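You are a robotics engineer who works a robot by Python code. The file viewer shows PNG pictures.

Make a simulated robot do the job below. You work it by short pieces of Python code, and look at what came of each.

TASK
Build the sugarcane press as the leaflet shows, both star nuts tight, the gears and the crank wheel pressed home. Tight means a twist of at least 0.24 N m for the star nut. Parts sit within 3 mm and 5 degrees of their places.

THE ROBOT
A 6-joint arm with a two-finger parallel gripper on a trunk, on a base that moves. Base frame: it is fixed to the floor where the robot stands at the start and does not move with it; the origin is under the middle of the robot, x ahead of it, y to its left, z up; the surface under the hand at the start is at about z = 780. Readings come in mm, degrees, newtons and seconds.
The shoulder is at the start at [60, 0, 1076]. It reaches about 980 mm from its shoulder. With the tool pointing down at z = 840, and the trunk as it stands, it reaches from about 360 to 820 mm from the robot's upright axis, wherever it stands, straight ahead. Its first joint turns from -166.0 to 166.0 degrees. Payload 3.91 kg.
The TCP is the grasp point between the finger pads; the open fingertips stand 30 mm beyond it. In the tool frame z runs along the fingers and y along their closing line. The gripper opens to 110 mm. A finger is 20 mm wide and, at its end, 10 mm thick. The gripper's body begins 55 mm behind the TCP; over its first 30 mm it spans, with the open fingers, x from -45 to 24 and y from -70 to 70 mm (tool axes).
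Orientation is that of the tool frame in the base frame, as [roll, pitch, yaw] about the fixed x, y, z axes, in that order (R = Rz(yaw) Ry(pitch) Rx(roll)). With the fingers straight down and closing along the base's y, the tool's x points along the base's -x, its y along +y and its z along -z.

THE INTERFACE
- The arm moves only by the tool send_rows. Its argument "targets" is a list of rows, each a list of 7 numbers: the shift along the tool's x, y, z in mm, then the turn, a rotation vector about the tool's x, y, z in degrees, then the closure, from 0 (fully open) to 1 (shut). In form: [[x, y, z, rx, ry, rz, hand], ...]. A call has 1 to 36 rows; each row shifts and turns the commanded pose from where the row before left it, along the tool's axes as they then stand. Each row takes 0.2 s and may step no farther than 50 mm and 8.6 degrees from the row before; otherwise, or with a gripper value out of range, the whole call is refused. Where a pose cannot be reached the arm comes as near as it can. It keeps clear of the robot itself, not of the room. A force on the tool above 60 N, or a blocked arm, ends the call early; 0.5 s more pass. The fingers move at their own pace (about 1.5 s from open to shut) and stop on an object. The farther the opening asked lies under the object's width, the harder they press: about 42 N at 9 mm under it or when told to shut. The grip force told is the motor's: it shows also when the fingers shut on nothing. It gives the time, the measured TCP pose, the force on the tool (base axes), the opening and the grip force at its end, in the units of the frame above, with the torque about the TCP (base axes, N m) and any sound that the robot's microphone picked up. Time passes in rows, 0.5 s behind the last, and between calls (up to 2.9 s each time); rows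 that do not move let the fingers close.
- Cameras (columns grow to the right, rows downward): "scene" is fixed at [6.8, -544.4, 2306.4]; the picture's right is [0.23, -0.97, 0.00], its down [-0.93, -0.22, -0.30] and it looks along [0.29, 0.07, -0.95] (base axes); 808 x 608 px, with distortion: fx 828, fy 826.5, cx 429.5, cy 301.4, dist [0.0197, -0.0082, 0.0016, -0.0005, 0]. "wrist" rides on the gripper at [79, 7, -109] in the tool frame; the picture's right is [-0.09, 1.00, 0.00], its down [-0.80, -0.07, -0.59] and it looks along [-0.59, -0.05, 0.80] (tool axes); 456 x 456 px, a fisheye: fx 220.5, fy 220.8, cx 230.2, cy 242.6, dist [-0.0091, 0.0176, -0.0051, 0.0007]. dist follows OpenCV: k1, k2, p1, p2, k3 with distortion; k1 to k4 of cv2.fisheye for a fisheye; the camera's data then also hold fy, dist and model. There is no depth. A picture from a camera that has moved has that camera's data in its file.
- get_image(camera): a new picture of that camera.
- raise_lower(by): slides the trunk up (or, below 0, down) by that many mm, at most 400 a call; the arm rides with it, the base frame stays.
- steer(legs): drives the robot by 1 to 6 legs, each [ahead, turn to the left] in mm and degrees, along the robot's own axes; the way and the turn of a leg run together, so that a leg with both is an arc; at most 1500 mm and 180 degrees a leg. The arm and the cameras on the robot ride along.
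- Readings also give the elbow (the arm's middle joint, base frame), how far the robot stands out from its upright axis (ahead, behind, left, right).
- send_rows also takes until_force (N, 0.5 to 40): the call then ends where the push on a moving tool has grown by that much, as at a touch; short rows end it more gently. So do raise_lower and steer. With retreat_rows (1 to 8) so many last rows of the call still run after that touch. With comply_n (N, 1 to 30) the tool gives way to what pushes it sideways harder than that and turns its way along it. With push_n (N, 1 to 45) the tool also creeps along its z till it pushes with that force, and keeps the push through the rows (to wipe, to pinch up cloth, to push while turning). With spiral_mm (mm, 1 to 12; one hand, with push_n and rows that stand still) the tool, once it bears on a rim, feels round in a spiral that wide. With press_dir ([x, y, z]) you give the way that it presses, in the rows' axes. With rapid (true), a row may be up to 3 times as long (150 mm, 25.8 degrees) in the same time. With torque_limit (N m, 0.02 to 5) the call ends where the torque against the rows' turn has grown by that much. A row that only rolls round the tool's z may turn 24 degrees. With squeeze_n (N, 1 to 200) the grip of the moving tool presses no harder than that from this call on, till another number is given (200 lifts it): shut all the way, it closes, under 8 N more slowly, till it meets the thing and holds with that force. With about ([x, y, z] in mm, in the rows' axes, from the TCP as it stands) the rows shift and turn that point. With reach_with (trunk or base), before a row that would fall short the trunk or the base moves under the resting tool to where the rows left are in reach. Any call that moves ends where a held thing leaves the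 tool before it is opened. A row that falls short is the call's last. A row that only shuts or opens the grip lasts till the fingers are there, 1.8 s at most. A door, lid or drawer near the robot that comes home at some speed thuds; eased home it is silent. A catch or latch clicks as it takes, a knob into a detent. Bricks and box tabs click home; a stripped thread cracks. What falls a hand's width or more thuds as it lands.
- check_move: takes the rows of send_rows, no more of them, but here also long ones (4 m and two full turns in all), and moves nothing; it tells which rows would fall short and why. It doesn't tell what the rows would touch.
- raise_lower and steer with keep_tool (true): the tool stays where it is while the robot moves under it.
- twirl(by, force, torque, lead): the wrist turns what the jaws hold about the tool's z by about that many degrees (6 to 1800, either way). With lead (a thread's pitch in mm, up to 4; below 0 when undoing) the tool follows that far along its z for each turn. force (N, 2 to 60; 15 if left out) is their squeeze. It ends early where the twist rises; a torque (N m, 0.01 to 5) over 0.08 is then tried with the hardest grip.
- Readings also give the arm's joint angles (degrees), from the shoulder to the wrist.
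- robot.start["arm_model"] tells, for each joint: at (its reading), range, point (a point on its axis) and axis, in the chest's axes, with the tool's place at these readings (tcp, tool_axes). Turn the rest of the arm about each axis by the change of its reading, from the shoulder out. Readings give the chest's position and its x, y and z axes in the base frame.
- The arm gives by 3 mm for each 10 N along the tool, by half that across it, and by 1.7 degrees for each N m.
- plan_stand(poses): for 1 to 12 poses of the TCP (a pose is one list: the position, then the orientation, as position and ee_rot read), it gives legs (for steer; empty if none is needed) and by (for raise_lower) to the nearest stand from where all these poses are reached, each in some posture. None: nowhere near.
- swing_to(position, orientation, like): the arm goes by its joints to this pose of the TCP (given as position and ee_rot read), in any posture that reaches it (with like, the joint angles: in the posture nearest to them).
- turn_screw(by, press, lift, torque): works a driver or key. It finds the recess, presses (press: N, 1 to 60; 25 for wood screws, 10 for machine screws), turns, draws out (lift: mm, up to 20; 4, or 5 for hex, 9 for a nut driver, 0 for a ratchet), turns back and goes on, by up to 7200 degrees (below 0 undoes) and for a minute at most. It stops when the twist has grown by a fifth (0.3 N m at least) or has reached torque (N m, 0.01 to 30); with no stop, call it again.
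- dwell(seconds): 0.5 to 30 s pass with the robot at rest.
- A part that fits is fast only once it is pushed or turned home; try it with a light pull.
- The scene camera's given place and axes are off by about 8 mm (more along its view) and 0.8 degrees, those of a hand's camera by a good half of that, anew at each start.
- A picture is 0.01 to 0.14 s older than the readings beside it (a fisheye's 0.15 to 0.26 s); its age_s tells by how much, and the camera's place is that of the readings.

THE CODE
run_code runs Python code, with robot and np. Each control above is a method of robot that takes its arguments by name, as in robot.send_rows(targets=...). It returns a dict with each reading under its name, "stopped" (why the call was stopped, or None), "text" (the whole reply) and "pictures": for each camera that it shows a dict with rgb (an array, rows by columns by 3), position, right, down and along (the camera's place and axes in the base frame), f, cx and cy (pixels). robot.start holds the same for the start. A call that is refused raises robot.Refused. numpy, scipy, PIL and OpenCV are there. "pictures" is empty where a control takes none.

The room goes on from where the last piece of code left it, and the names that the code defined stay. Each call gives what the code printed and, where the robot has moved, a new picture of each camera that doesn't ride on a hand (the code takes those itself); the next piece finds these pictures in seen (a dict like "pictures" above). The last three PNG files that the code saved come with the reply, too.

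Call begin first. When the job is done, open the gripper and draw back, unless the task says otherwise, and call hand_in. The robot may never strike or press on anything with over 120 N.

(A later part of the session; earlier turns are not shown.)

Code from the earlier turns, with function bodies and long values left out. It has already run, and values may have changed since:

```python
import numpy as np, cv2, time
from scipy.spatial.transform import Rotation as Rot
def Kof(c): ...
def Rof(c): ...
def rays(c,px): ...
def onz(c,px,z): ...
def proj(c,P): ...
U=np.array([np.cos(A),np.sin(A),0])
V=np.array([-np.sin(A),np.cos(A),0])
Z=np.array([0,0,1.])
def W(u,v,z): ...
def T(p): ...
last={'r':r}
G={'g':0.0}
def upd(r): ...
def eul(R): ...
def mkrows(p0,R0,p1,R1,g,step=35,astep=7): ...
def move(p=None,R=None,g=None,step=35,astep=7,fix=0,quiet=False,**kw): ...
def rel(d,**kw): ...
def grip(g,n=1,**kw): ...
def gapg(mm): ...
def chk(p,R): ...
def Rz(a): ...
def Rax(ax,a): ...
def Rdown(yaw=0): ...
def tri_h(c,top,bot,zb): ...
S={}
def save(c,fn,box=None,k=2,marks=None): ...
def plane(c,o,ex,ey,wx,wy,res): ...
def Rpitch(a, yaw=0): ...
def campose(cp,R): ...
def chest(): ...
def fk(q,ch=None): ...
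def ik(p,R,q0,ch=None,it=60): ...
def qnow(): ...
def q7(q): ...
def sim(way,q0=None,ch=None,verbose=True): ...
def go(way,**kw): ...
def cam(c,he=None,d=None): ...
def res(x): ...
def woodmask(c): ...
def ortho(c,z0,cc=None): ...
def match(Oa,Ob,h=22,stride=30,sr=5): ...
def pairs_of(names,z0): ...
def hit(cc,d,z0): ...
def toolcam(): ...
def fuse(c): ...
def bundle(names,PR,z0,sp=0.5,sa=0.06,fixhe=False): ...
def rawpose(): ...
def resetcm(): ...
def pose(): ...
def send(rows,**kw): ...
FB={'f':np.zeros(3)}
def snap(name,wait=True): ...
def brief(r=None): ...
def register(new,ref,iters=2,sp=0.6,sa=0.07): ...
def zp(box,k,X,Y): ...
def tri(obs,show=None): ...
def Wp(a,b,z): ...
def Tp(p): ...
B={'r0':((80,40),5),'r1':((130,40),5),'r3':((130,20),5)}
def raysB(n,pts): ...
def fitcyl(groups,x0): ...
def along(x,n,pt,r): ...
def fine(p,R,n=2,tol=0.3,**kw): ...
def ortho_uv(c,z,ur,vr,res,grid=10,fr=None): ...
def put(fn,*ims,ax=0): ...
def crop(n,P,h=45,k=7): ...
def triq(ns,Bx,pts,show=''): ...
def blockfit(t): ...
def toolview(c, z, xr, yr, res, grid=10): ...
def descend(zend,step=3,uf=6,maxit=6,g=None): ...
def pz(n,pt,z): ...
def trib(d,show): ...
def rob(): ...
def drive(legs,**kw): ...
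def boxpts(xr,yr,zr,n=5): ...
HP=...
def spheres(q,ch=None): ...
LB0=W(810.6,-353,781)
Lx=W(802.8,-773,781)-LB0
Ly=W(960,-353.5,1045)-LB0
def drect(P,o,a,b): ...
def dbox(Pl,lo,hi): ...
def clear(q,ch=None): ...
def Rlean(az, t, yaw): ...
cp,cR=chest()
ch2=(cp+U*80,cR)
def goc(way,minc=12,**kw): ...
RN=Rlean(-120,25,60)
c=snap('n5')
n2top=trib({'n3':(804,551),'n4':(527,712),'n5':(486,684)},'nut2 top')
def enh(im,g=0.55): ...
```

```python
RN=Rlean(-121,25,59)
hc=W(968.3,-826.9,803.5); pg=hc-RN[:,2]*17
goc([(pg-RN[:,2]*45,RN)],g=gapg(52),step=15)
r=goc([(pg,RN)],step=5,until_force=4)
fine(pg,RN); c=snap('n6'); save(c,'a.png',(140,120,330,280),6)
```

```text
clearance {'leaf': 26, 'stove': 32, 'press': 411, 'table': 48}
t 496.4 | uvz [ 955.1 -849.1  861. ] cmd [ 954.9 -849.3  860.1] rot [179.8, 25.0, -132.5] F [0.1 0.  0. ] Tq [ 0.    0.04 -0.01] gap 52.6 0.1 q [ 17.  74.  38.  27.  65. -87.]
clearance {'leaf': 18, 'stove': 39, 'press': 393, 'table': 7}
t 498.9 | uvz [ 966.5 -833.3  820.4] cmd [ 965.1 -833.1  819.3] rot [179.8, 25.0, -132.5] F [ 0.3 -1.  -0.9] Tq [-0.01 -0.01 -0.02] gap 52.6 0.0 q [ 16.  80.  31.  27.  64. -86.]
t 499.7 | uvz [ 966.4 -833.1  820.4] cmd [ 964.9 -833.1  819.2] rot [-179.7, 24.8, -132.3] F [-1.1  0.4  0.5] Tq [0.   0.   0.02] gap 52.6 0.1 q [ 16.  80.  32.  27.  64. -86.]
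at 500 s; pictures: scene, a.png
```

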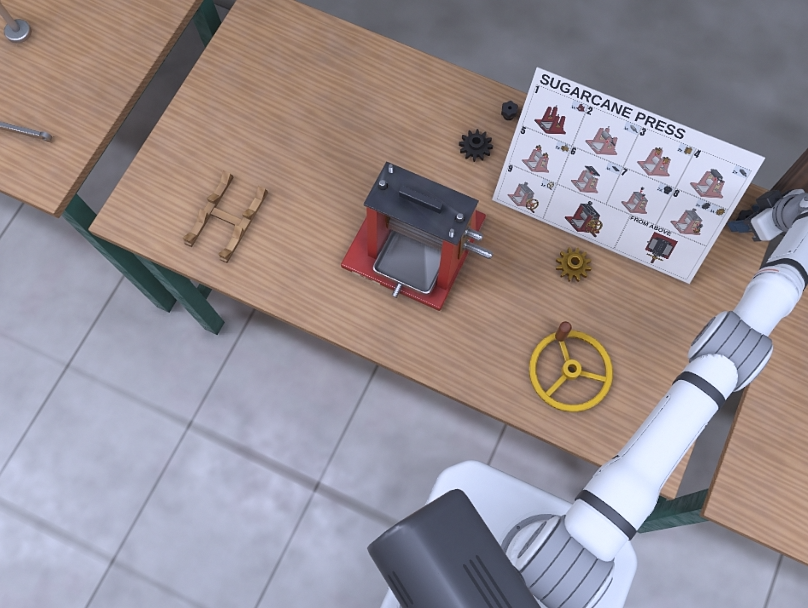

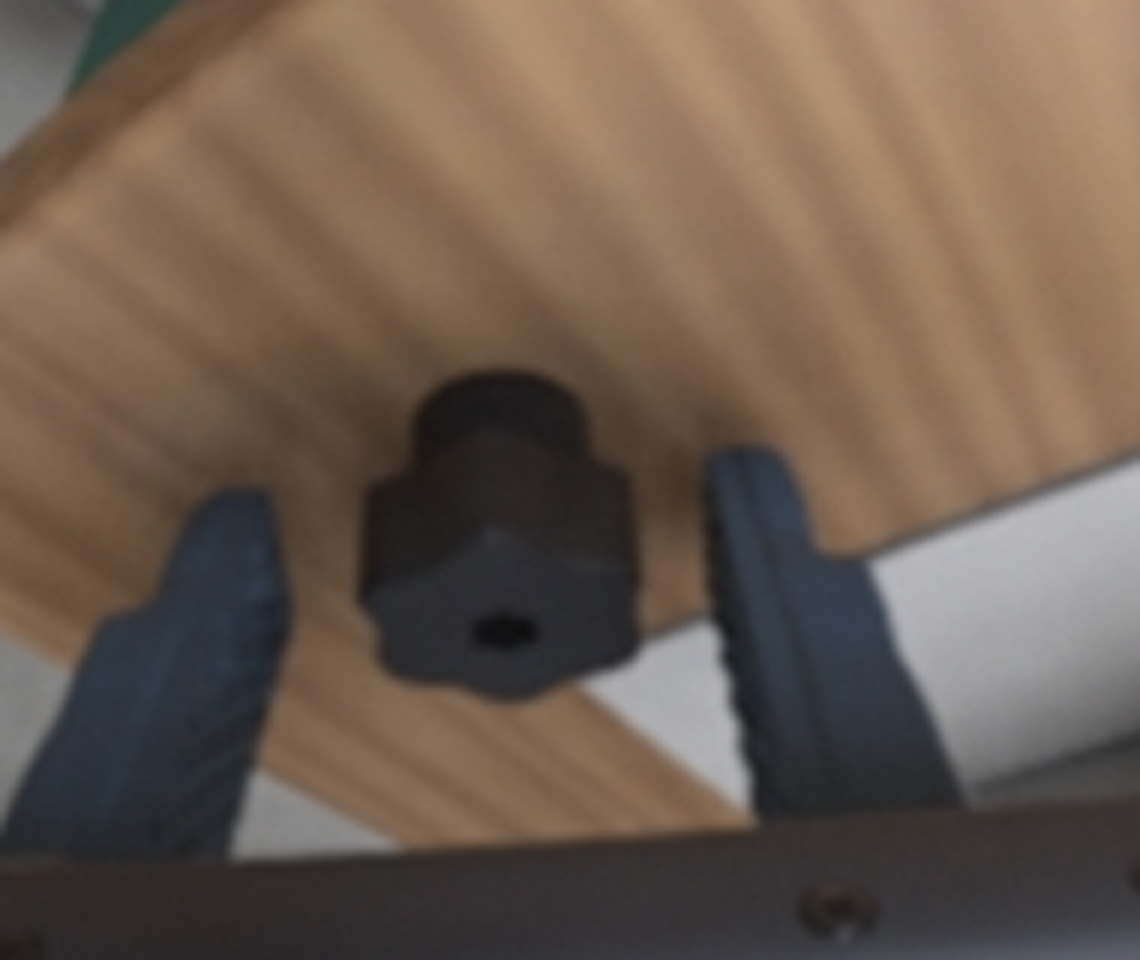

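```python
grip(1.0); pg,_=pose()
goc([(pg+W(-12,-8,25),RN)],step=8); c=snap('n7'); brief()
off=pg-W(968.3,-826.9,0)
goc([(W(820,-850,880),RN),(W(680,-780,12)+off,RN)],step=25)
c2=snap('n8')
put('a.png',*[cv2.resize(S[n]['rgb'][150:280,170:300],None,fx=4,fy=4,interpolation=cv2.INTER_CUBIC) for n in ('n6','n7','n8')],ax=1)
p,R=pose(); r=move(p-Z*17,R,step=1.5,until_force=3)
```

```text
t 501.0 | uvz [ 965.1 -833.4  819.2] cmd [ 964.9 -833.1  819.2] rot [-179.7, 24.8, -132.3] F [0.1 0.3 0.1] Tq [ 0.04 -0.05 -0.01] gap 34.7 42.4 q [ 16.  80.  32.  27.  64. -86.]
clearance {'leaf': 16, 'stove': 42, 'press': 400, 'table': 20}
t 502.3 | uvz [ 954.  -841.   843.2] cmd [ 953.1 -841.   844. ] rot [180.0, 25.1, -132.5] F [ 0.4 -0.4 -0.8] Tq [ 0.   -0.02  0.  ] gap 34.7 41.7 q [ 16.  75.  39.  28.  62. -88.]
t 502.8 | uvz [ 954.  -840.8  843.2] cmd [ 953.1 -841.   844. ] rot [179.9, 25.0, -132.5] F [ 0.2 -0.  -0.2] Tq [ 0.03 -0.03  0.02] gap 34.7 42.0 q [ 16.  75.  39.  28.  62. -88.]
clearance {'leaf': 19, 'stove': 33, 'press': 380, 'table': 20}
t 504.5 | uvz [ 819.8 -850.9  882.7] cmd [ 819.9 -850.3  880.9] rot [179.8, 25.0, -132.5] F [ 0.5 -0.1 -0.1] Tq [0.01 0.02 0.03] gap 34.7 42.3 q [  21.   51.   83.   35.   47. -104.]
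t 506.5 | uvz [ 676.1 -788.3  832.4] cmd [ 676.4 -787.1  831.7] rot [179.9, 25.0, -132.5] F [-0.4  0.8 -0.1] Tq [-0.02  0.03 -0.01] gap 34.7 42.1 q [  20.   42.  116.   57.   30. -132.]
t 509.4 | uvz [ 677.8 -785.   820.8] cmd [ 676.8 -786.5  820.8] rot [179.9, 25.2, -132.6] F [-0.5 -0.2  1.3] Tq [ 0.   -0.01 -0.03] gap 34.7 42.2 q [  20.   44.  116.   60.   29. -134.]
   >> stopped in row 10: the force on the tool changed by as much as was asked; the commanded pose now lies on the row's line, as far along as the tool got
at 509 s; pictures: scene, a.png
```

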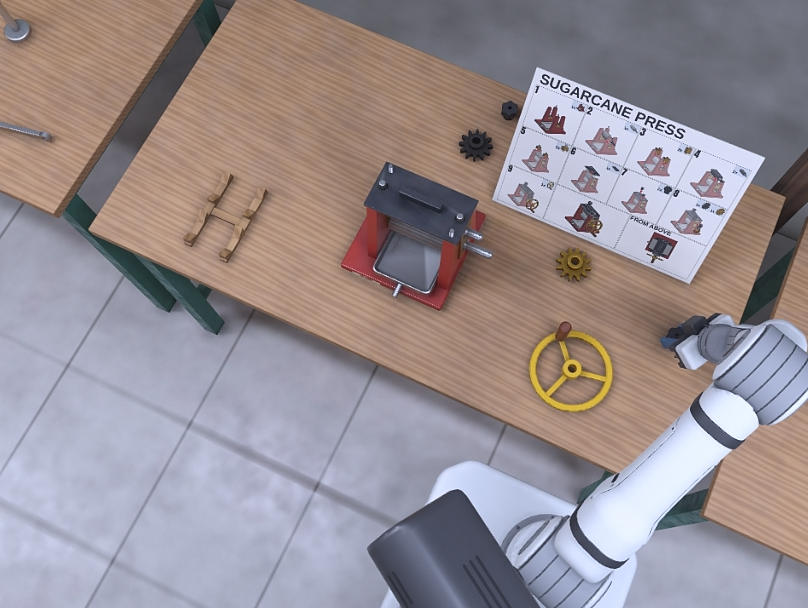

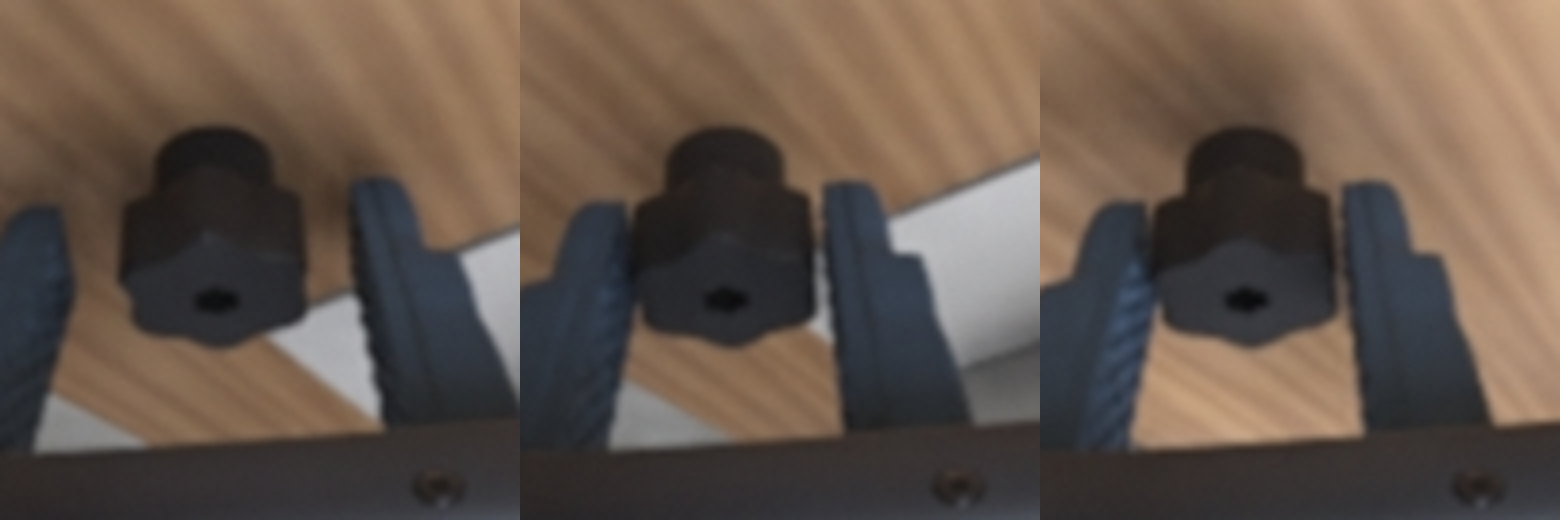

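```python
grip(gapg(55))
p,R=pose(); nc=T(p-off); print(nc)
move(p-R[:,2]*45,R,step=15)
Rn=Rdown(59)
go([(W(nc[0],nc[1],865),Rn)])
c=snap('n9')
r=move(W(nc[0],nc[1],828),Rn,step=8,until_force=4); fine(W(nc[0],nc[1],828),Rn)
c=snap('n10')
put('a.png',enh(toolview(S['n9'],55,(-35,45),(-35,35),0.1)),enh(toolview(c,18,(-35,45),(-35,35),0.1)),ax=1)
```

```text
t 510.6 | uvz [ 676.4 -784.4  819.3] cmd [ 676.8 -786.5  820.8] rot [179.9, 25.2, -132.6] F [-0.  -0.1  0.8] Tq [0.   0.   0.02] gap 54.9 0.0 q [  20.   44.  116.   60.   29. -134.]
[ 680.23 -780.32    1.63]
t 511.8 | uvz [ 667.  -801.6  863.3] cmd [ 667.  -802.5  862.5] rot [179.8, 25.0, -132.4] F [-1.3 -0.5  0.2] Tq [0.01 0.03 0.01] gap 54.9 0.0 q [  22.   38.  117.   52.   32. -128.]
t 513.1 | uvz [ 680.4 -778.7  864.5] cmd [ 680.3 -779.8  864.8] rot [-179.9, 0.0, -132.9] F [ 0.1  0.2 -0.2] Tq [-0.03  0.01 -0.02] gap 54.9 0.1 q [  9.  38. 112.   0.  30. -68.]
t 515.7 | uvz [ 680.5 -781.6  827.5] cmd [ 680.3 -780.6  827.8] rot [-179.8, 0.1, -132.7] F [ 0.1 -0.4 -0.3] Tq [0.01 0.   0.01] gap 54.9 0.1 q [  9.  42. 111.  -0.  26. -68.]
t 516.2 | uvz [ 679.2 -780.3  828. ] cmd [ 680.  -780.3  828. ] rot [-179.7, 0.1, -132.7] F [-0.8  0.8 -0.2] Tq [ 0.02 -0.02 -0.01] gap 54.9 0.2 q [  9.  42. 112.  -0.  26. -68.]
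at 517 s; pictures: scene, a.png
```

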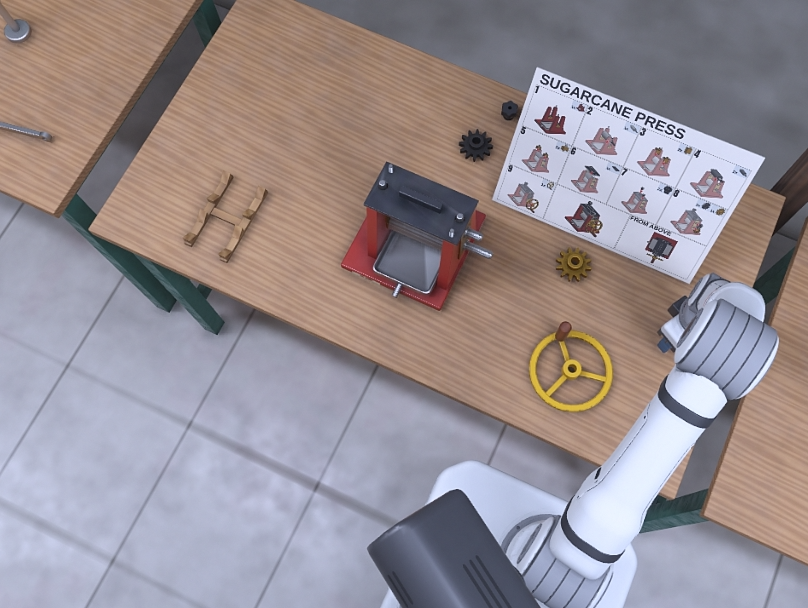

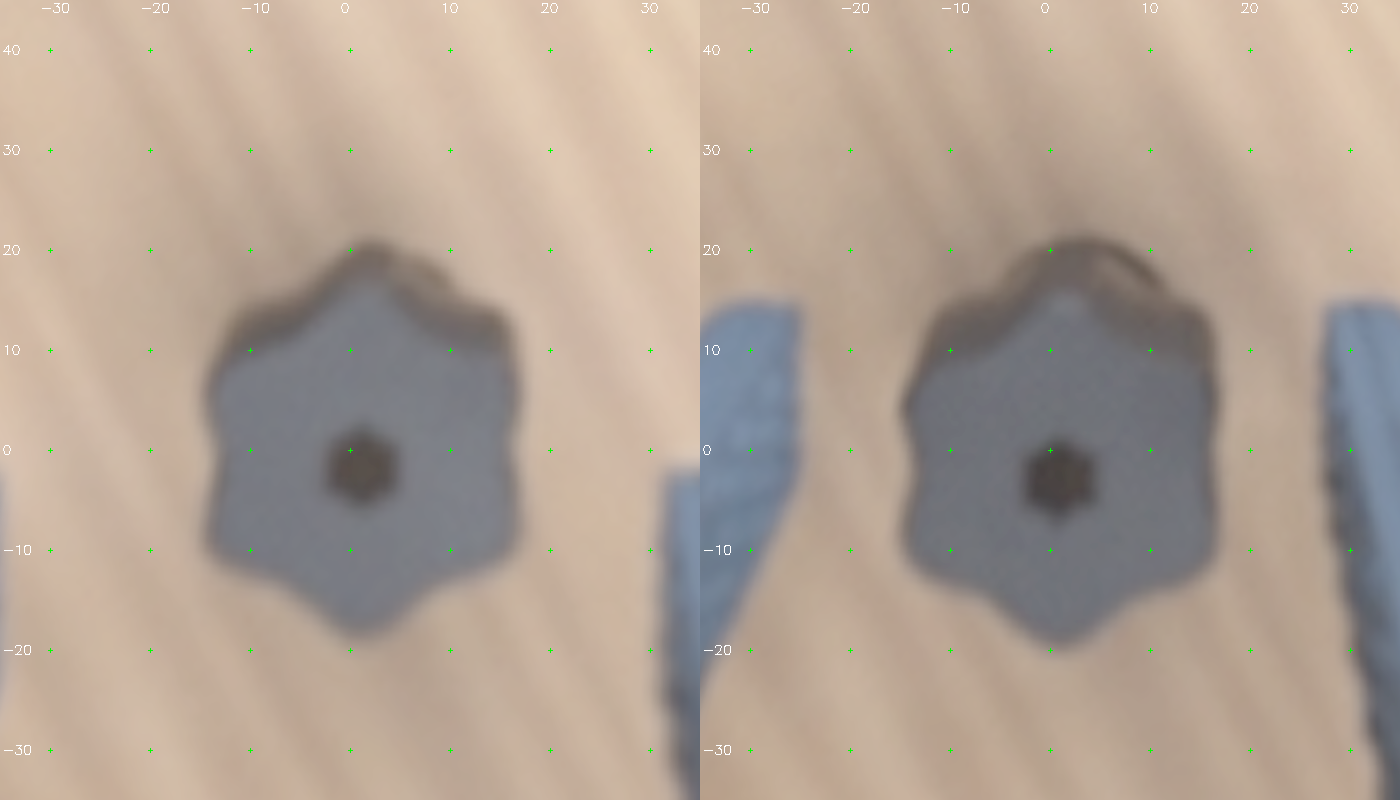

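```python
def roll(a,g=None,step=20,**kw):
    if g is not None: G['g']=g
    n=int(np.ceil(abs(a)/step)); return send([[0,0,0,0,0,a/n,G['g']]]*n,**kw)
send([[-2.1,1.0,0,0,0,0,G['g']]])
snap('n11'); roll(90); snap('n12'); brief(); roll(90); snap('n13'); brief()
put('a.png',*[enh(toolview(S[n],17.5,(-25,30),(-22,22),0.1)) for n in ('n11','n12','n13')],ax=1)
```

```text
t 519.6 | uvz [ 680.6 -777.1  828.1] cmd [ 680.3 -777.3  828. ] rot [-179.8, 0.1, 137.6] F [ 0.  -0.2 -0.1] Tq [-0.01  0.01  0.  ] gap 54.9 0.0 q [  8.  42. 111.  -0.  27.  22.]
t 521.6 | uvz [ 681.9 -778.3  827. ] cmd [ 681.4 -777.9  827.4] rot [-179.9, 0.2, 47.7] F [0.4 0.3 0.1] Tq [-0.01 -0.   -0.04] gap 54.9 0.0 q [  9.  42. 111.  -0.  27. 112.]
at 522 s; pictures: scene, a.png
```

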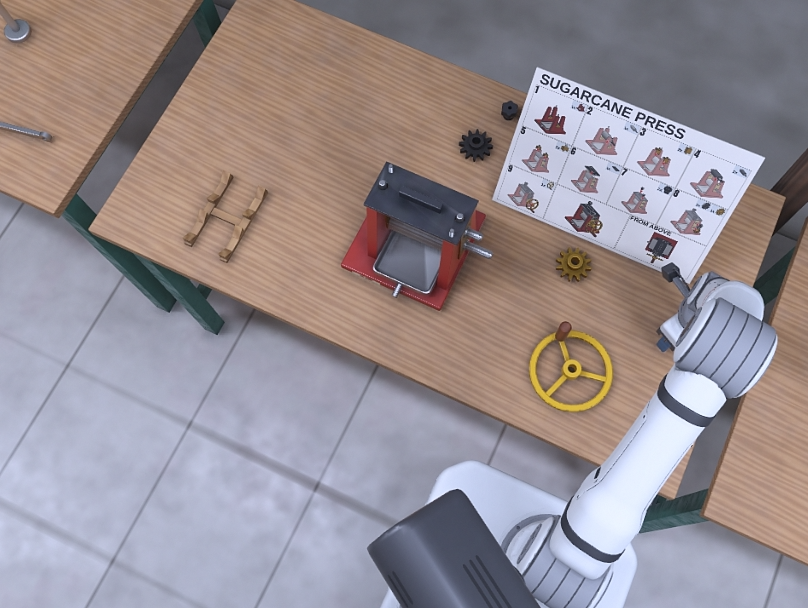

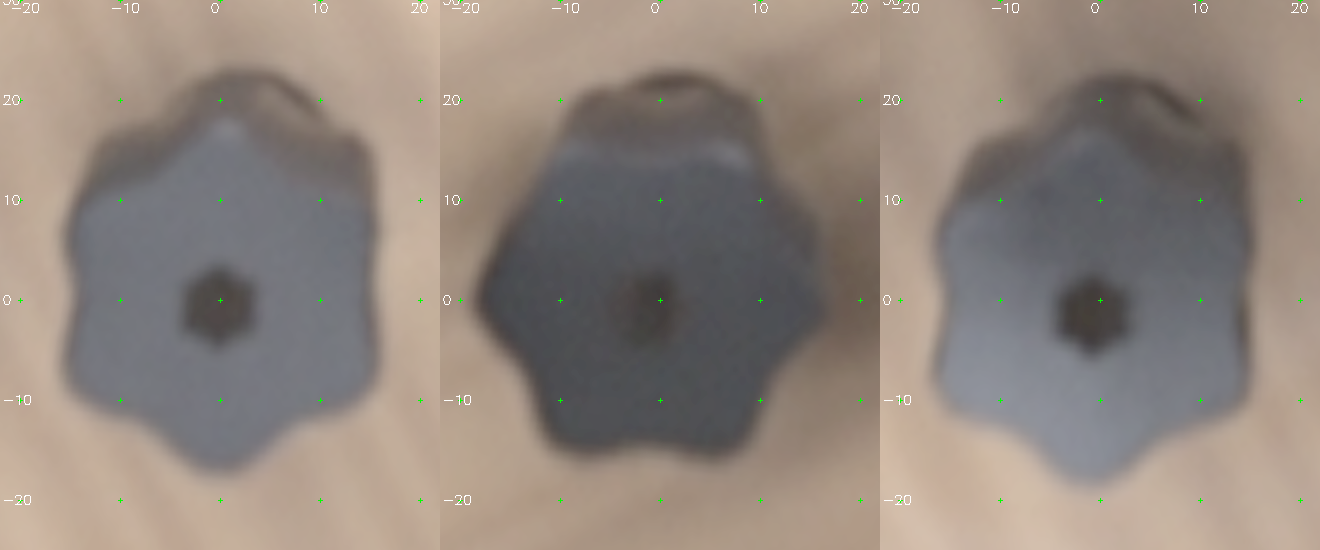

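```python
send([[-0.4,-0.3,0,0,0,0,G['g']]])
grip(1.0); rel((0,0,30),step=10); snap('n14'); brief()
sR=Wp(-33.2,-74.3,0); print(T(sR))
goc([(W(640,-720,1000),Rdown(-90)),(W(620,-520,1090),Rdown(-30)),(sR+Z*1090,Rdown(20))],skip=('press',))
move(sR+Z*1075,Rdown(20),step=5); fine(sR+Z*1075,Rdown(20))
snap('s0'); roll(-90); snap('s1'); brief(); roll(-90); snap('s2'); brief()
put('a.png',*[enh(toolview(S[n],70,(-25,35),(-22,22),0.1),0.8) for n in ('s0','s1','s2')],ax=1)
put('b.png',*[enh(toolview(S[n],17.5,(-25,30),(-22,22),0.1)) for n in ('n14','s2')],ax=1)
```

```text
t 522.9 | uvz [ 681.2 -777.6  827.6] cmd [ 680.6 -777.6  827. ] rot [-179.9, 0.2, 47.7] F [0.1 0.1 0.7] Tq [ 0.    0.03 -0.05] gap 34.9 41.8 q [  9.  42. 111.  -0.  27. 112.]
t 523.9 | uvz [ 679.5 -777.   858.3] cmd [ 680.3 -777.4  857.4] rot [-180.0, 0.2, 47.7] F [-0.3  0.  -0.4] Tq [0.01 0.01 0.01] gap 34.9 42.0 q [  9.  38. 112.  -0.  30. 112.]
t 524.4 | uvz [ 679.8 -777.4  857.8] cmd [ 680.3 -777.4  857.4] rot [-180.0, 0.2, 47.7] F [ 0.   0.  -0.2] Tq [-0.04  0.    0.01] gap 34.9 42.1 q [  9.  38. 112.  -0.  30. 112.]
[ 626.74 -336.87    0.  ]
clearance {'leaf': 102, 'stove': 166, 'press': 54, 'table': 62}
t 525.9 | uvz [ 638.1 -722.5 1001.9] cmd [ 639.1 -721.2 1000.9] rot [-180.0, 0.0, 78.6] F [-0.3  1.  -1.3] Tq [-0.02 -0.01 -0.02] gap 34.9 42.6 q [  2.  18. 117.   0.  45.  87.]
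t 528.3 | uvz [ 621.1 -516.8 1090. ] cmd [ 620.7 -517.9 1090. ] rot [-179.9, 0.1, 138.6] F [-0.6 -0.4 -1.1] Tq [-0.03  0.    0.01] gap 34.9 41.9 q [-23.  14. 108.  -0.  59.  53.]
t 530.3 | uvz [ 627.1 -339.1 1088.1] cmd [ 627.  -338.3 1088.8] rot [-180.0, -0.1, -172.0] F [1.1 0.  0.1] Tq [ 0.05  0.   -0.01] gap 34.9 42.0 q [-40.  27.  88.   0.  65.  20.]
t 531.3 | uvz [ 628.3 -335.6 1074.7] cmd [ 627.4 -336.4 1074.9] rot [-180.0, 0.0, -171.5] F [-0.2  0.2 -0.2] Tq [-0.02  0.04  0.  ] gap 34.9 42.5 q [-40.  28.  89.   0.  63.  20.]
t 532.2 | uvz [ 626.4 -337.3 1074.3] cmd [ 626.7 -337.  1074.8] rot [-180.0, 0.0, -171.5] F [-0.6  0.5  0.4] Tq [-0.01  0.03  0.  ] gap 34.9 42.0 q [-40.  28.  89.   0.  63.  20.]
t 534.7 | uvz [ 627.1 -336.8 1075.2] cmd [ 627.  -337.1 1075.1] rot [-179.9, 0.0, -81.5] F [ 0.2  0.2 -0.4] Tq [-0.01 -0.02 -0.03] gap 34.9 41.7 q [-40.  28.  89.   0.  63. -70.]
t 536.7 | uvz [ 628.1 -337.1 1074.7] cmd [ 628.1 -337.1 1075.3] rot [-179.8, 0.0, 8.6] F [-0.1  0.6  0.1] Tq [-0.    0.01  0.  ] gap 34.9 42.0 q [ -40.   28.   89.    0.   63. -160.]
at 537 s; pictures: scene, a.png, b.png
```

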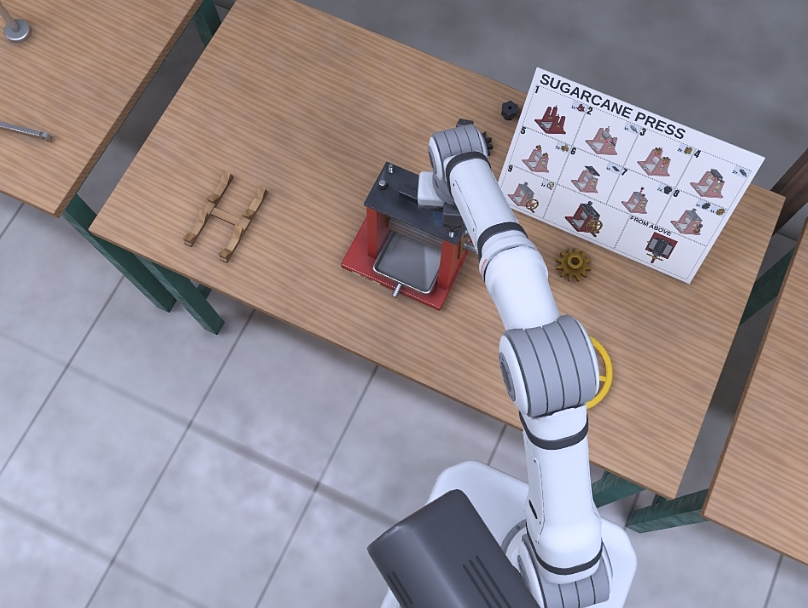

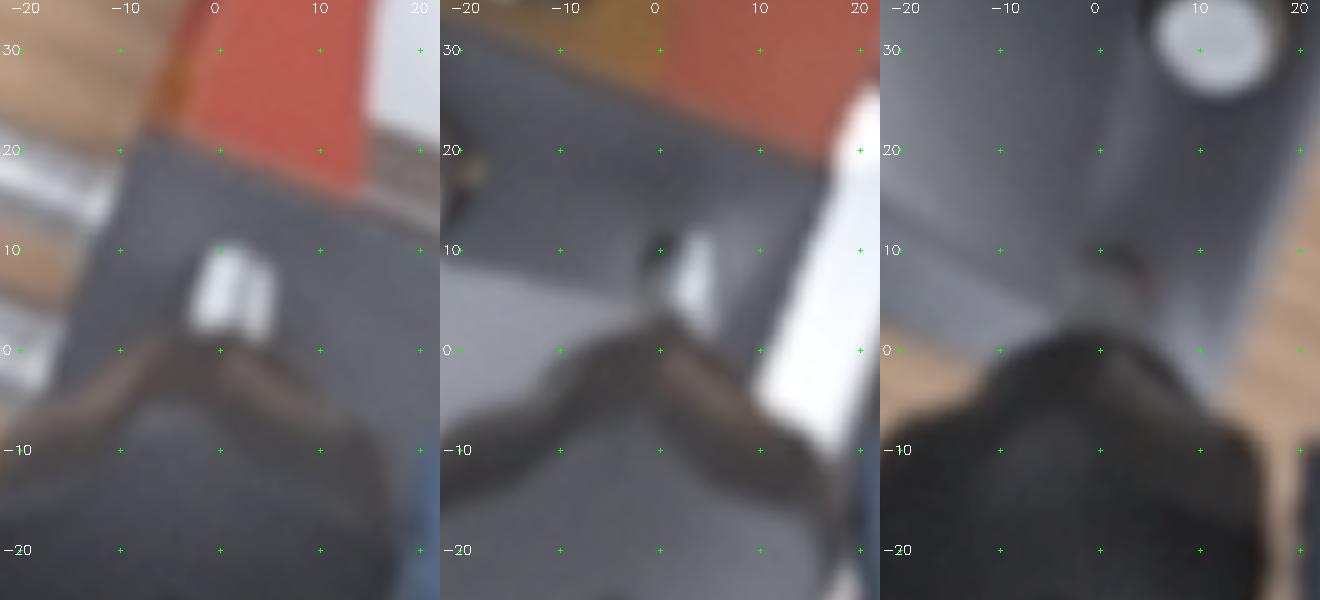

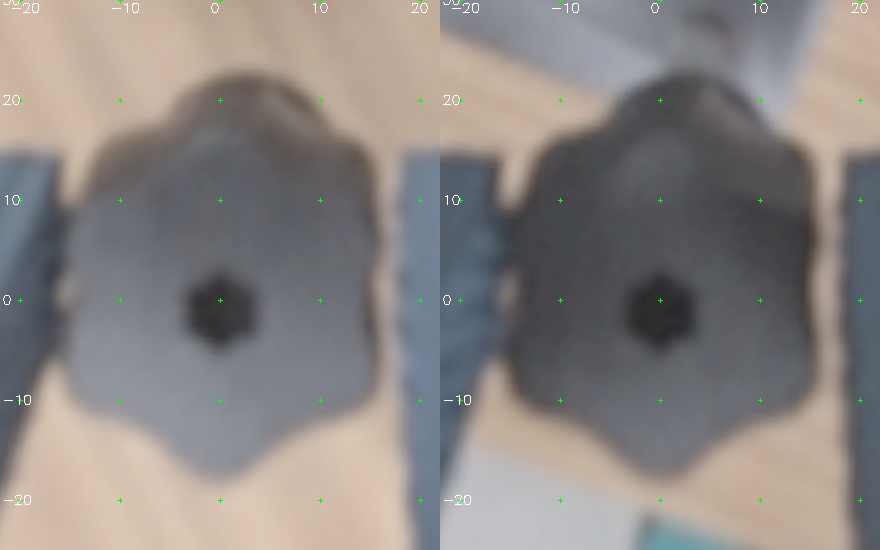

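```python
send([[-0.8,0,0,0,0,0,1.0]])
FB['f']=np.zeros(3)
p,R=pose(); r=move(np.r_[p[:2],1058],R,step=4,until_force=3)
p,R=pose(); r=move(np.r_[p[:2],1040],R,step=1,until_force=3)
r=upd(robot.dwell(seconds=0.5)); brief()
c=snap('s3'); put('a.png',enh(toolview(c,48,(-35,45),(-35,35),0.1)))
```

```text
t 538.7 | uvz [ 627.3 -336.5 1056.7] cmd [ 626.9 -337.1 1057.6] rot [-179.8, -0.1, 8.4] F [-0.1  0.4 -1. ] Tq [0.01 0.03 0.  ] gap 34.9 41.9 q [ -40.   29.   90.    0.   61. -160.]
t 541.1 | uvz [ 626.4 -336.3 1048. ] cmd [ 626.8 -336.9 1048. ] rot [-180.0, -0.4, 8.7] F [ 0.4 -0.8  0.7] Tq [-0.02  0.01 -0.01] gap 34.9 41.9 q [ -40.   29.   91.   -0.   60. -160.]
   >> stopped in row 10: the force on the tool changed by as much as was asked; the commanded pose now lies on the row's line, as far along as the tool got
t 541.6 | uvz [ 626.4 -336.3 1048.1] cmd [ 626.8 -336.9 1048. ] rot [-180.0, -0.4, 8.7] F [ 0.2 -0.1  0.2] Tq [-0.    0.02  0.  ] gap 34.9 42.5 q [ -40.   29.   91.   -0.   60. -160.]
at 542 s; pictures: scene, a.png
```

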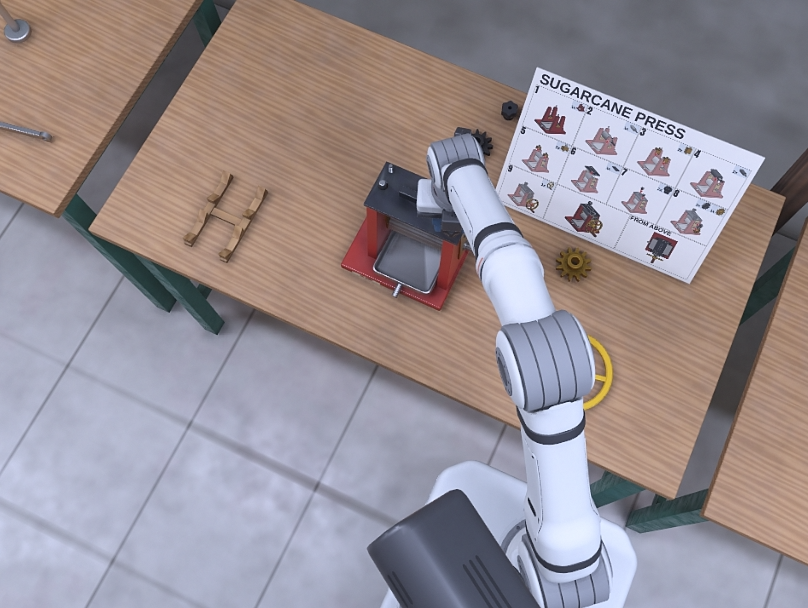

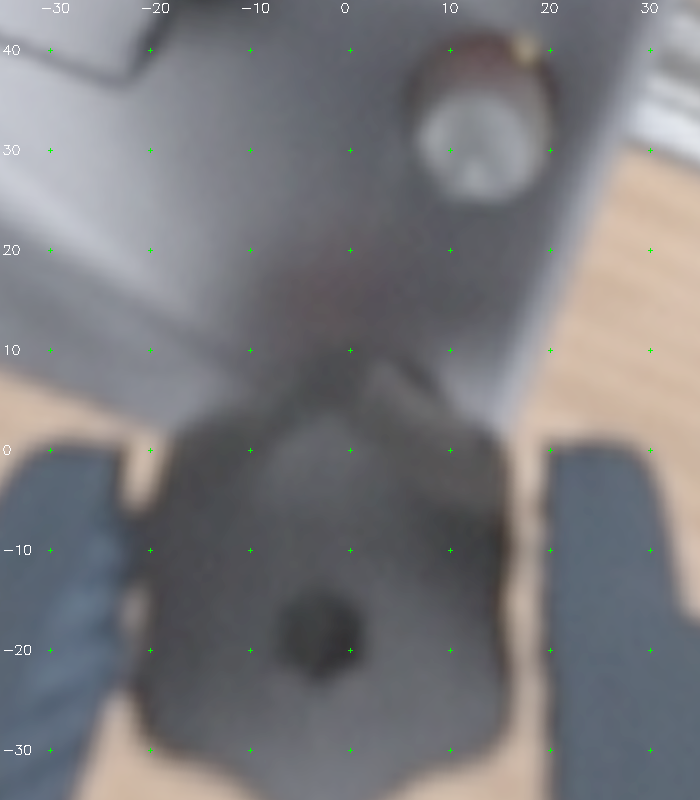

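```python
def roll2(a,step=10,**kw):
    n=int(np.ceil(abs(a)/step)); return send([[0,0,0,0,0,a/n,G['g']]]*n,**kw)
r=send([[0,0,0,0,0,0,1.0]]*4,push_n=5); brief()
for i in range(4):
    r=roll2(80,push_n=5,torque_limit=0.2); brief()
    if r['stopped']: break
r=upd(robot.dwell(seconds=0.5)); brief()
```

```text
t 543.3 | uvz [ 626.5 -336.2 1042.2] cmd [ 626.5 -336.2 1042.2] rot [179.9, -0.3, 8.6] F [ 0.7 -0.3  0. ] Tq [-0.09 -0.07  0.01] gap 34.9 41.2 q [ -40.   29.   92.   -0.   59. -160.]
t 545.4 | uvz [ 626.2 -336.4 1040.2] cmd [ 626.2 -336.4 1040.2] rot [180.0, -0.2, -71.2] F [ 2.3 -4.9  5.4] Tq [-0.32 -0.05  0.06] gap 34.9 42.2 q [-40.  30.  92.  -0.  59. -80.]
t 547.5 | uvz [ 625.8 -336.4 1039.9] cmd [ 625.8 -336.4 1039.9] rot [-179.9, 0.0, -151.3] F [ 1.2 -2.7  4.6] Tq [-0.04  0.02  0.02] gap 34.9 42.4 q [-40.  30.  92.  -0.  59.  -0.]
t 549.6 | uvz [ 627.5 -337.1 1039.4] cmd [ 627.5 -337.1 1039.4] rot [-179.8, 0.1, 128.8] F [ 1.2 -2.2  4.2] Tq [-0.02  0.07  0.05] gap 34.9 41.8 q [-40.  30.  92.  -0.  59.  80.]
t 551.7 | uvz [ 627.9 -337.  1039.2] cmd [ 627.9 -337.  1039.2] rot [180.0, 0.0, 48.7] F [ 2.9 -1.7  4.3] Tq [-0.02  0.03  0.04] gap 34.9 42.1 q [-40.  30.  92.   0.  59. 160.]
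t 552.2 | uvz [ 627.9 -337.  1039.2] cmd [ 627.9 -337.  1039.2] rot [180.0, 0.0, 48.6] F [ 3.6 -1.7  4.4] Tq [-0.01  0.15  0.05] gap 34.9 41.8 q [-40.  30.  92.  -0.  58. 160.]
at 552 s; pictures: scene
```

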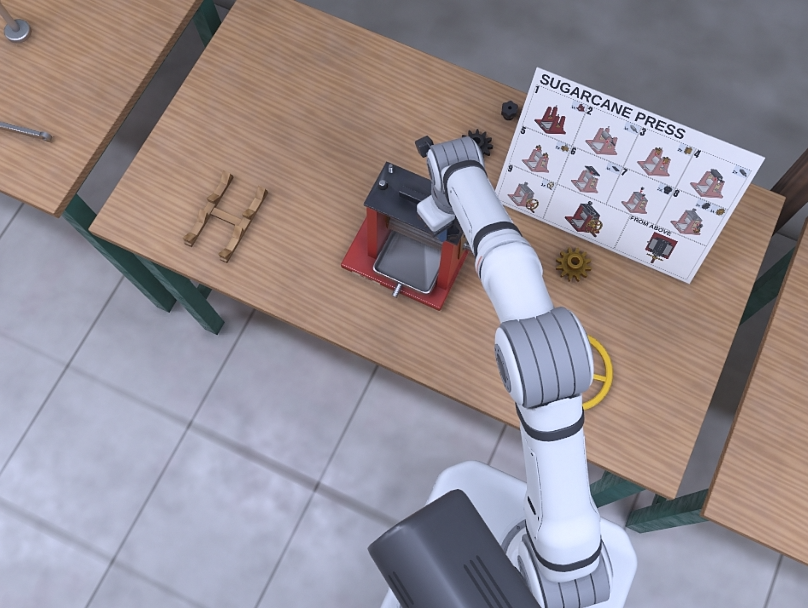

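```python
r=send([[0,0,-1,0,0,0,1.0]]*4,until_force=12); r=upd(robot.dwell(seconds=0.5)); brief()
send([[0,0,1,0,0,0,1.0]]*2); r=upd(robot.dwell(seconds=0.5)); brief()
```

```text
t 553.8 | uvz [ 627.9 -337.1 1039.2] cmd [ 627.8 -337.  1042.3] rot [180.0, 0.0, 48.7] F [ 1.9  0.4 -4.2] Tq [ 0.01 -0.02 -0.04] gap 34.9 42.5 q [-40.  30.  92.   0.  58. 160.]
t 554.7 | uvz [ 627.9 -337.  1039.2] cmd [ 627.7 -336.9 1040.1] rot [180.0, 0.0, 48.7] F [ 2.8 -1.5 -2.9] Tq [ 0.    0.   -0.05] gap 34.9 42.0 q [-40.  30.  92.  -0.  58. 160.]
at 555 s; pictures: scene
```

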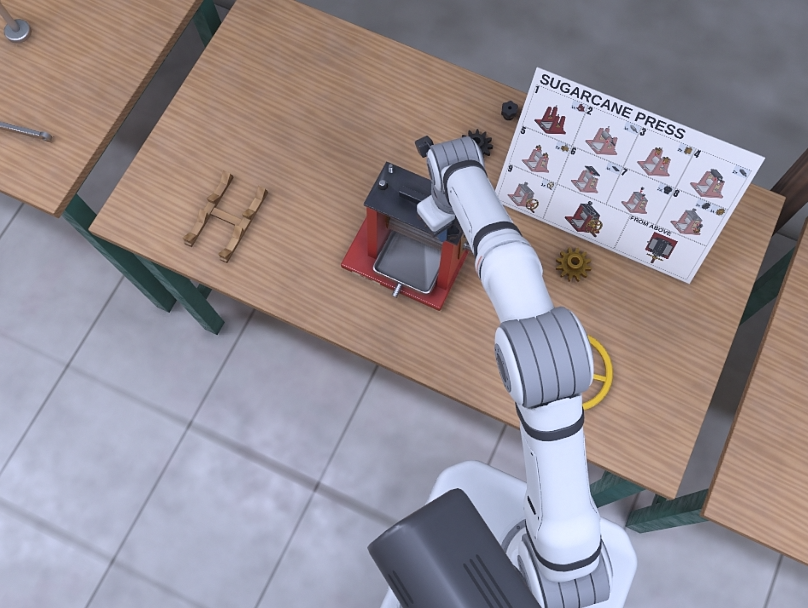

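```python
grip(gapg(45)); roll(-200); 
c=snap('s4'); brief(); put('a.png',enh(toolview(c,17.5,(-25,30),(-30,30),0.1)))
```

```text
t 555.7 | uvz [ 627.1 -337.3 1039. ] cmd [ 627.7 -336.9 1040.1] rot [180.0, -0.1, 48.7] F [ 0.8  0.3 -1.1] Tq [0.02 0.02 0.02] gap 44.6 0.1 q [-40.  30.  92.   0.  58. 160.]
t 558.8 | uvz [ 627.8 -336.3 1039. ] cmd [ 627.7 -336.6 1039.5] rot [-180.0, 0.1, -111.1] F [ 0.9 -0.3 -0.2] Tq [0.   0.   0.02] gap 44.6 0.0 q [-40.  30.  92.   0.  58. -40.]
at 559 s; pictures: scene, a.png
```

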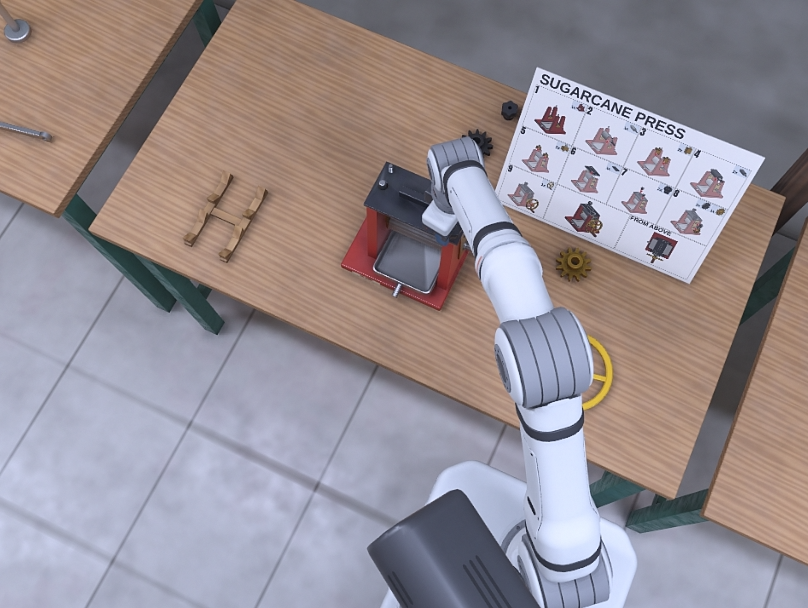

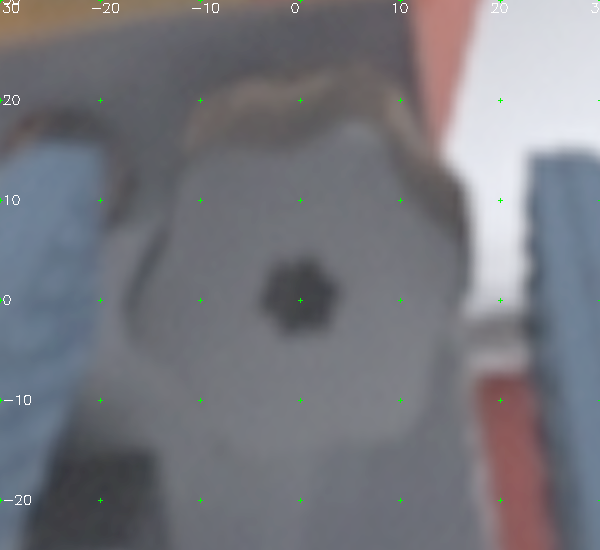

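```python
send([[1.1,-0.1,0,0,0,0,G['g']]])
r=upd(robot.twirl(by=1080,force=20,torque=0.35,lead=1.25)); resetcm(); brief(r)
G['g']=gapg(r['finger_gap'])
c=snap('s5'); put('a.png',enh(toolview(c,17.5,(-25,30),(-30,30),0.1)))
```

```text
t 622.4 | uvz [ 627.6 -338.5 1037.3] cmd [ 627.6 -338.5 1037.3] rot [-179.7, 0.8, 68.2] F [-0.  -0.5 -0.7] Tq [-0.01 -0.01 -0.01] gap 53.5 0.1 q [-40.  30.  91.  -0.  59. 140.]
   >> fingers rolled: 1080.0 | strokes: 7
at 623 s; pictures: scene, a.png
```

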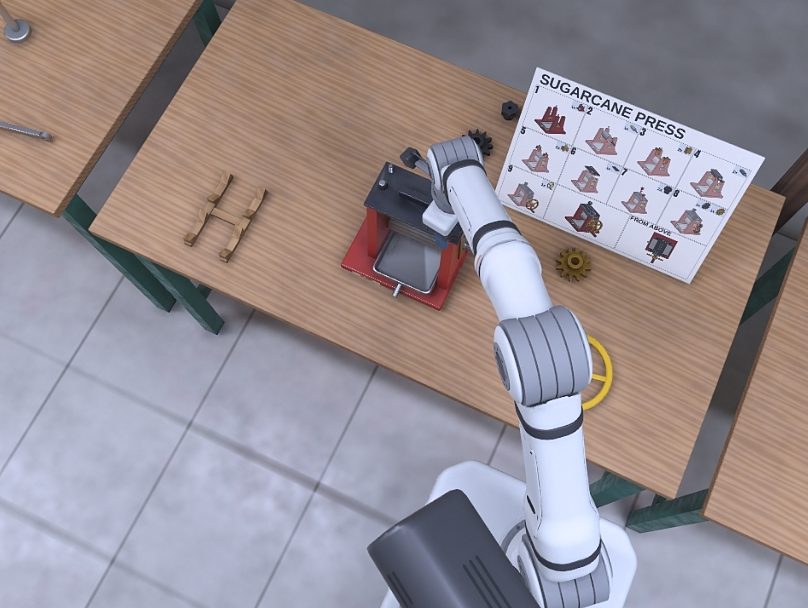

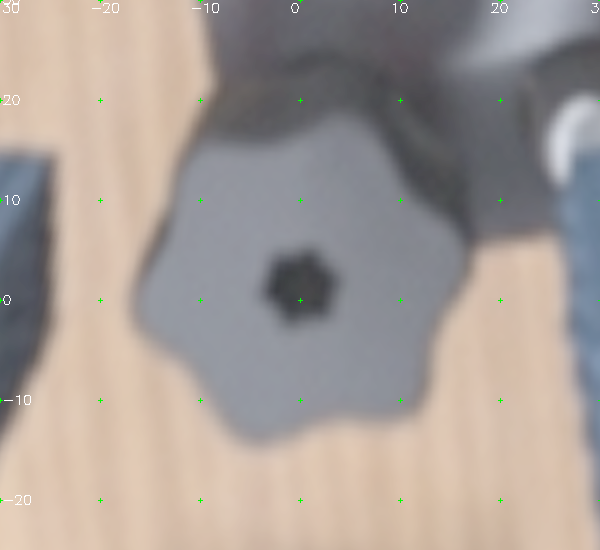

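```python
def yawnow():
    x=pose()[1][:,0]; return np.degrees(np.arctan2(-x@V,-x@U))
roll(-180,g=gapg(46))
move(W(627.5,-337.4,1036),Rdown(yawnow())); fine(W(627.5,-337.4,1036),Rdown(yawnow()))
r=upd(robot.twirl(by=1260,force=20,torque=0.35,lead=1.25)); resetcm(); brief(r)
G['g']=gapg(r['finger_gap'])
c=snap('s6'); put('a.png',enh(toolview(c,17.5,(-25,30),(-30,30),0.1)))
```

```text
t 625.9 | uvz [ 626.6 -337.3 1035.2] cmd [ 627.1 -337.4 1035.6] rot [179.8, 0.2, -111.9] F [-0.6  0.6 -0.7] Tq [0.02 0.02 0.  ] gap 46.4 0.0 q [-40.  30.  92.   0.  58. -40.]
t 626.7 | uvz [ 627.8 -336.2 1035.1] cmd [ 627.6 -337.1 1035.8] rot [179.8, 0.2, -111.9] F [ 0.5 -0.3  0.8] Tq [ 0.02  0.   -0.01] gap 46.4 0.0 q [-40.  30.  92.   0.  58. -40.]
t 642.1 | uvz [ 628.4 -337.1 1035.8] cmd [ 628.4 -337.1 1035.8] rot [-180.0, 0.1, 173.4] F [ 0.1  0.1 -0.1] Tq [-0.    0.02  0.01] gap 53.3 0.0 q [-40.  30.  92.  -0.  58.  35.]
   >> fingers rolled: 112.0 | strokes: 3 | stopped: the twist at the wrist rose to the torque asked for
at 643 s; pictures: scene, a.png
```

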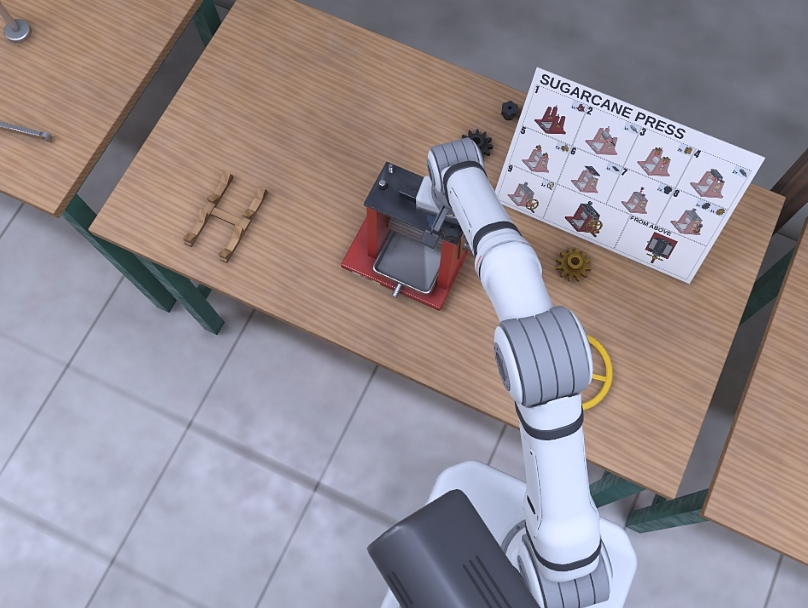

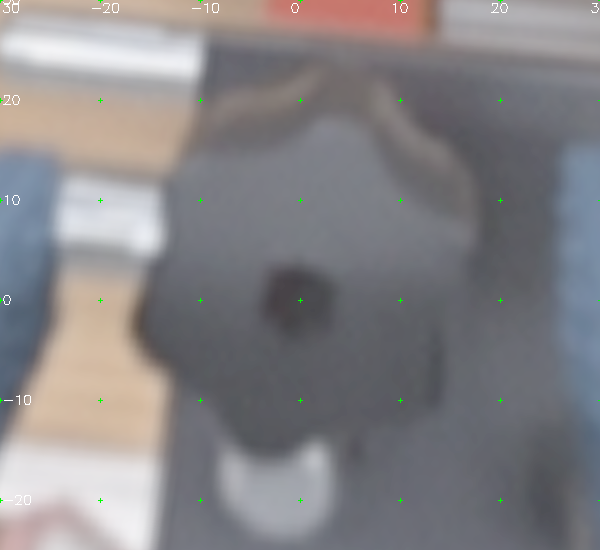

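```python
def nutangle(c,z=18.0):
    im=toolview(c,z,(-24,24),(-24,24),0.1,grid=1000); return im
def tighten(goal=0.36,maxdeg=30,st=0.6):
    grip(1.0); r=upd(robot.dwell(seconds=0.5)); t0=r['wrist_torque'][2]; a=0; out=[]
    c0=snap('tmp0')
    while a<maxdeg:
        send([[0,0,0,0,0,st,1.0],[0,0,0,0,0,0,1.0],[0,0,0,0,0,0,1.0]]); a+=st
        r=last['r']; out.append((round(a,1),r['wrist_torque'][2],r['joint angles'][6]))
        if r['wrist_torque'][2]>=goal: break
    tq=[upd(robot.dwell(seconds=0.5))['wrist_torque'][2] for i in range(3)]
    c1=snap('tmp1'); brief(); print(t0,out,tq)
    send([[0,0,0,0,0,-0.5,1.0]]); grip(gapg(48))
    return c0,c1
c0,c1=tighten()
put('a.png',enh(toolview(c0,18,(-25,30),(-30,30),0.1)),enh(toolview(c1,18,(-25,30),(-30,30),0.1)),ax=1)
```

```text
t 644.0 | uvz [ 628.5 -337.2 1035.5] cmd [ 628.4 -337.1 1035.8] rot [-179.9, 0.1, 173.4] F [-0.3 -0.2 -0. ] Tq [ 0.04 -0.   -0.01] gap 33.6 42.0 q [-40.  30.  92.  -0.  58.  35.]
t 648.5 | uvz [ 628.5 -337.2 1035.5] cmd [ 628.6 -337.  1036.2] rot [-179.9, 0.1, 172.7] F [-1.4 -1.1 -3.6] Tq [ 0.   -0.01  0.12] gap 33.6 42.1 q [-40.  30.  92.  -0.  58.  36.]
-0.03 [(0.6, 0.21, 35.0), (1.2, 0.4, 35.3)] [0.3, 0.22, 0.19]
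t 650.2 | uvz [ 629.6 -336.4 1033.7] cmd [ 628.6 -337.  1036.4] rot [-179.9, 0.1, 172.7] F [-0.4 -0.3 -1. ] Tq [-0.    0.01  0.02] gap 47.8 0.1 q [-40.  30.  92.  -0.  58.  36.]
at 650 s; pictures: scene, a.png
```

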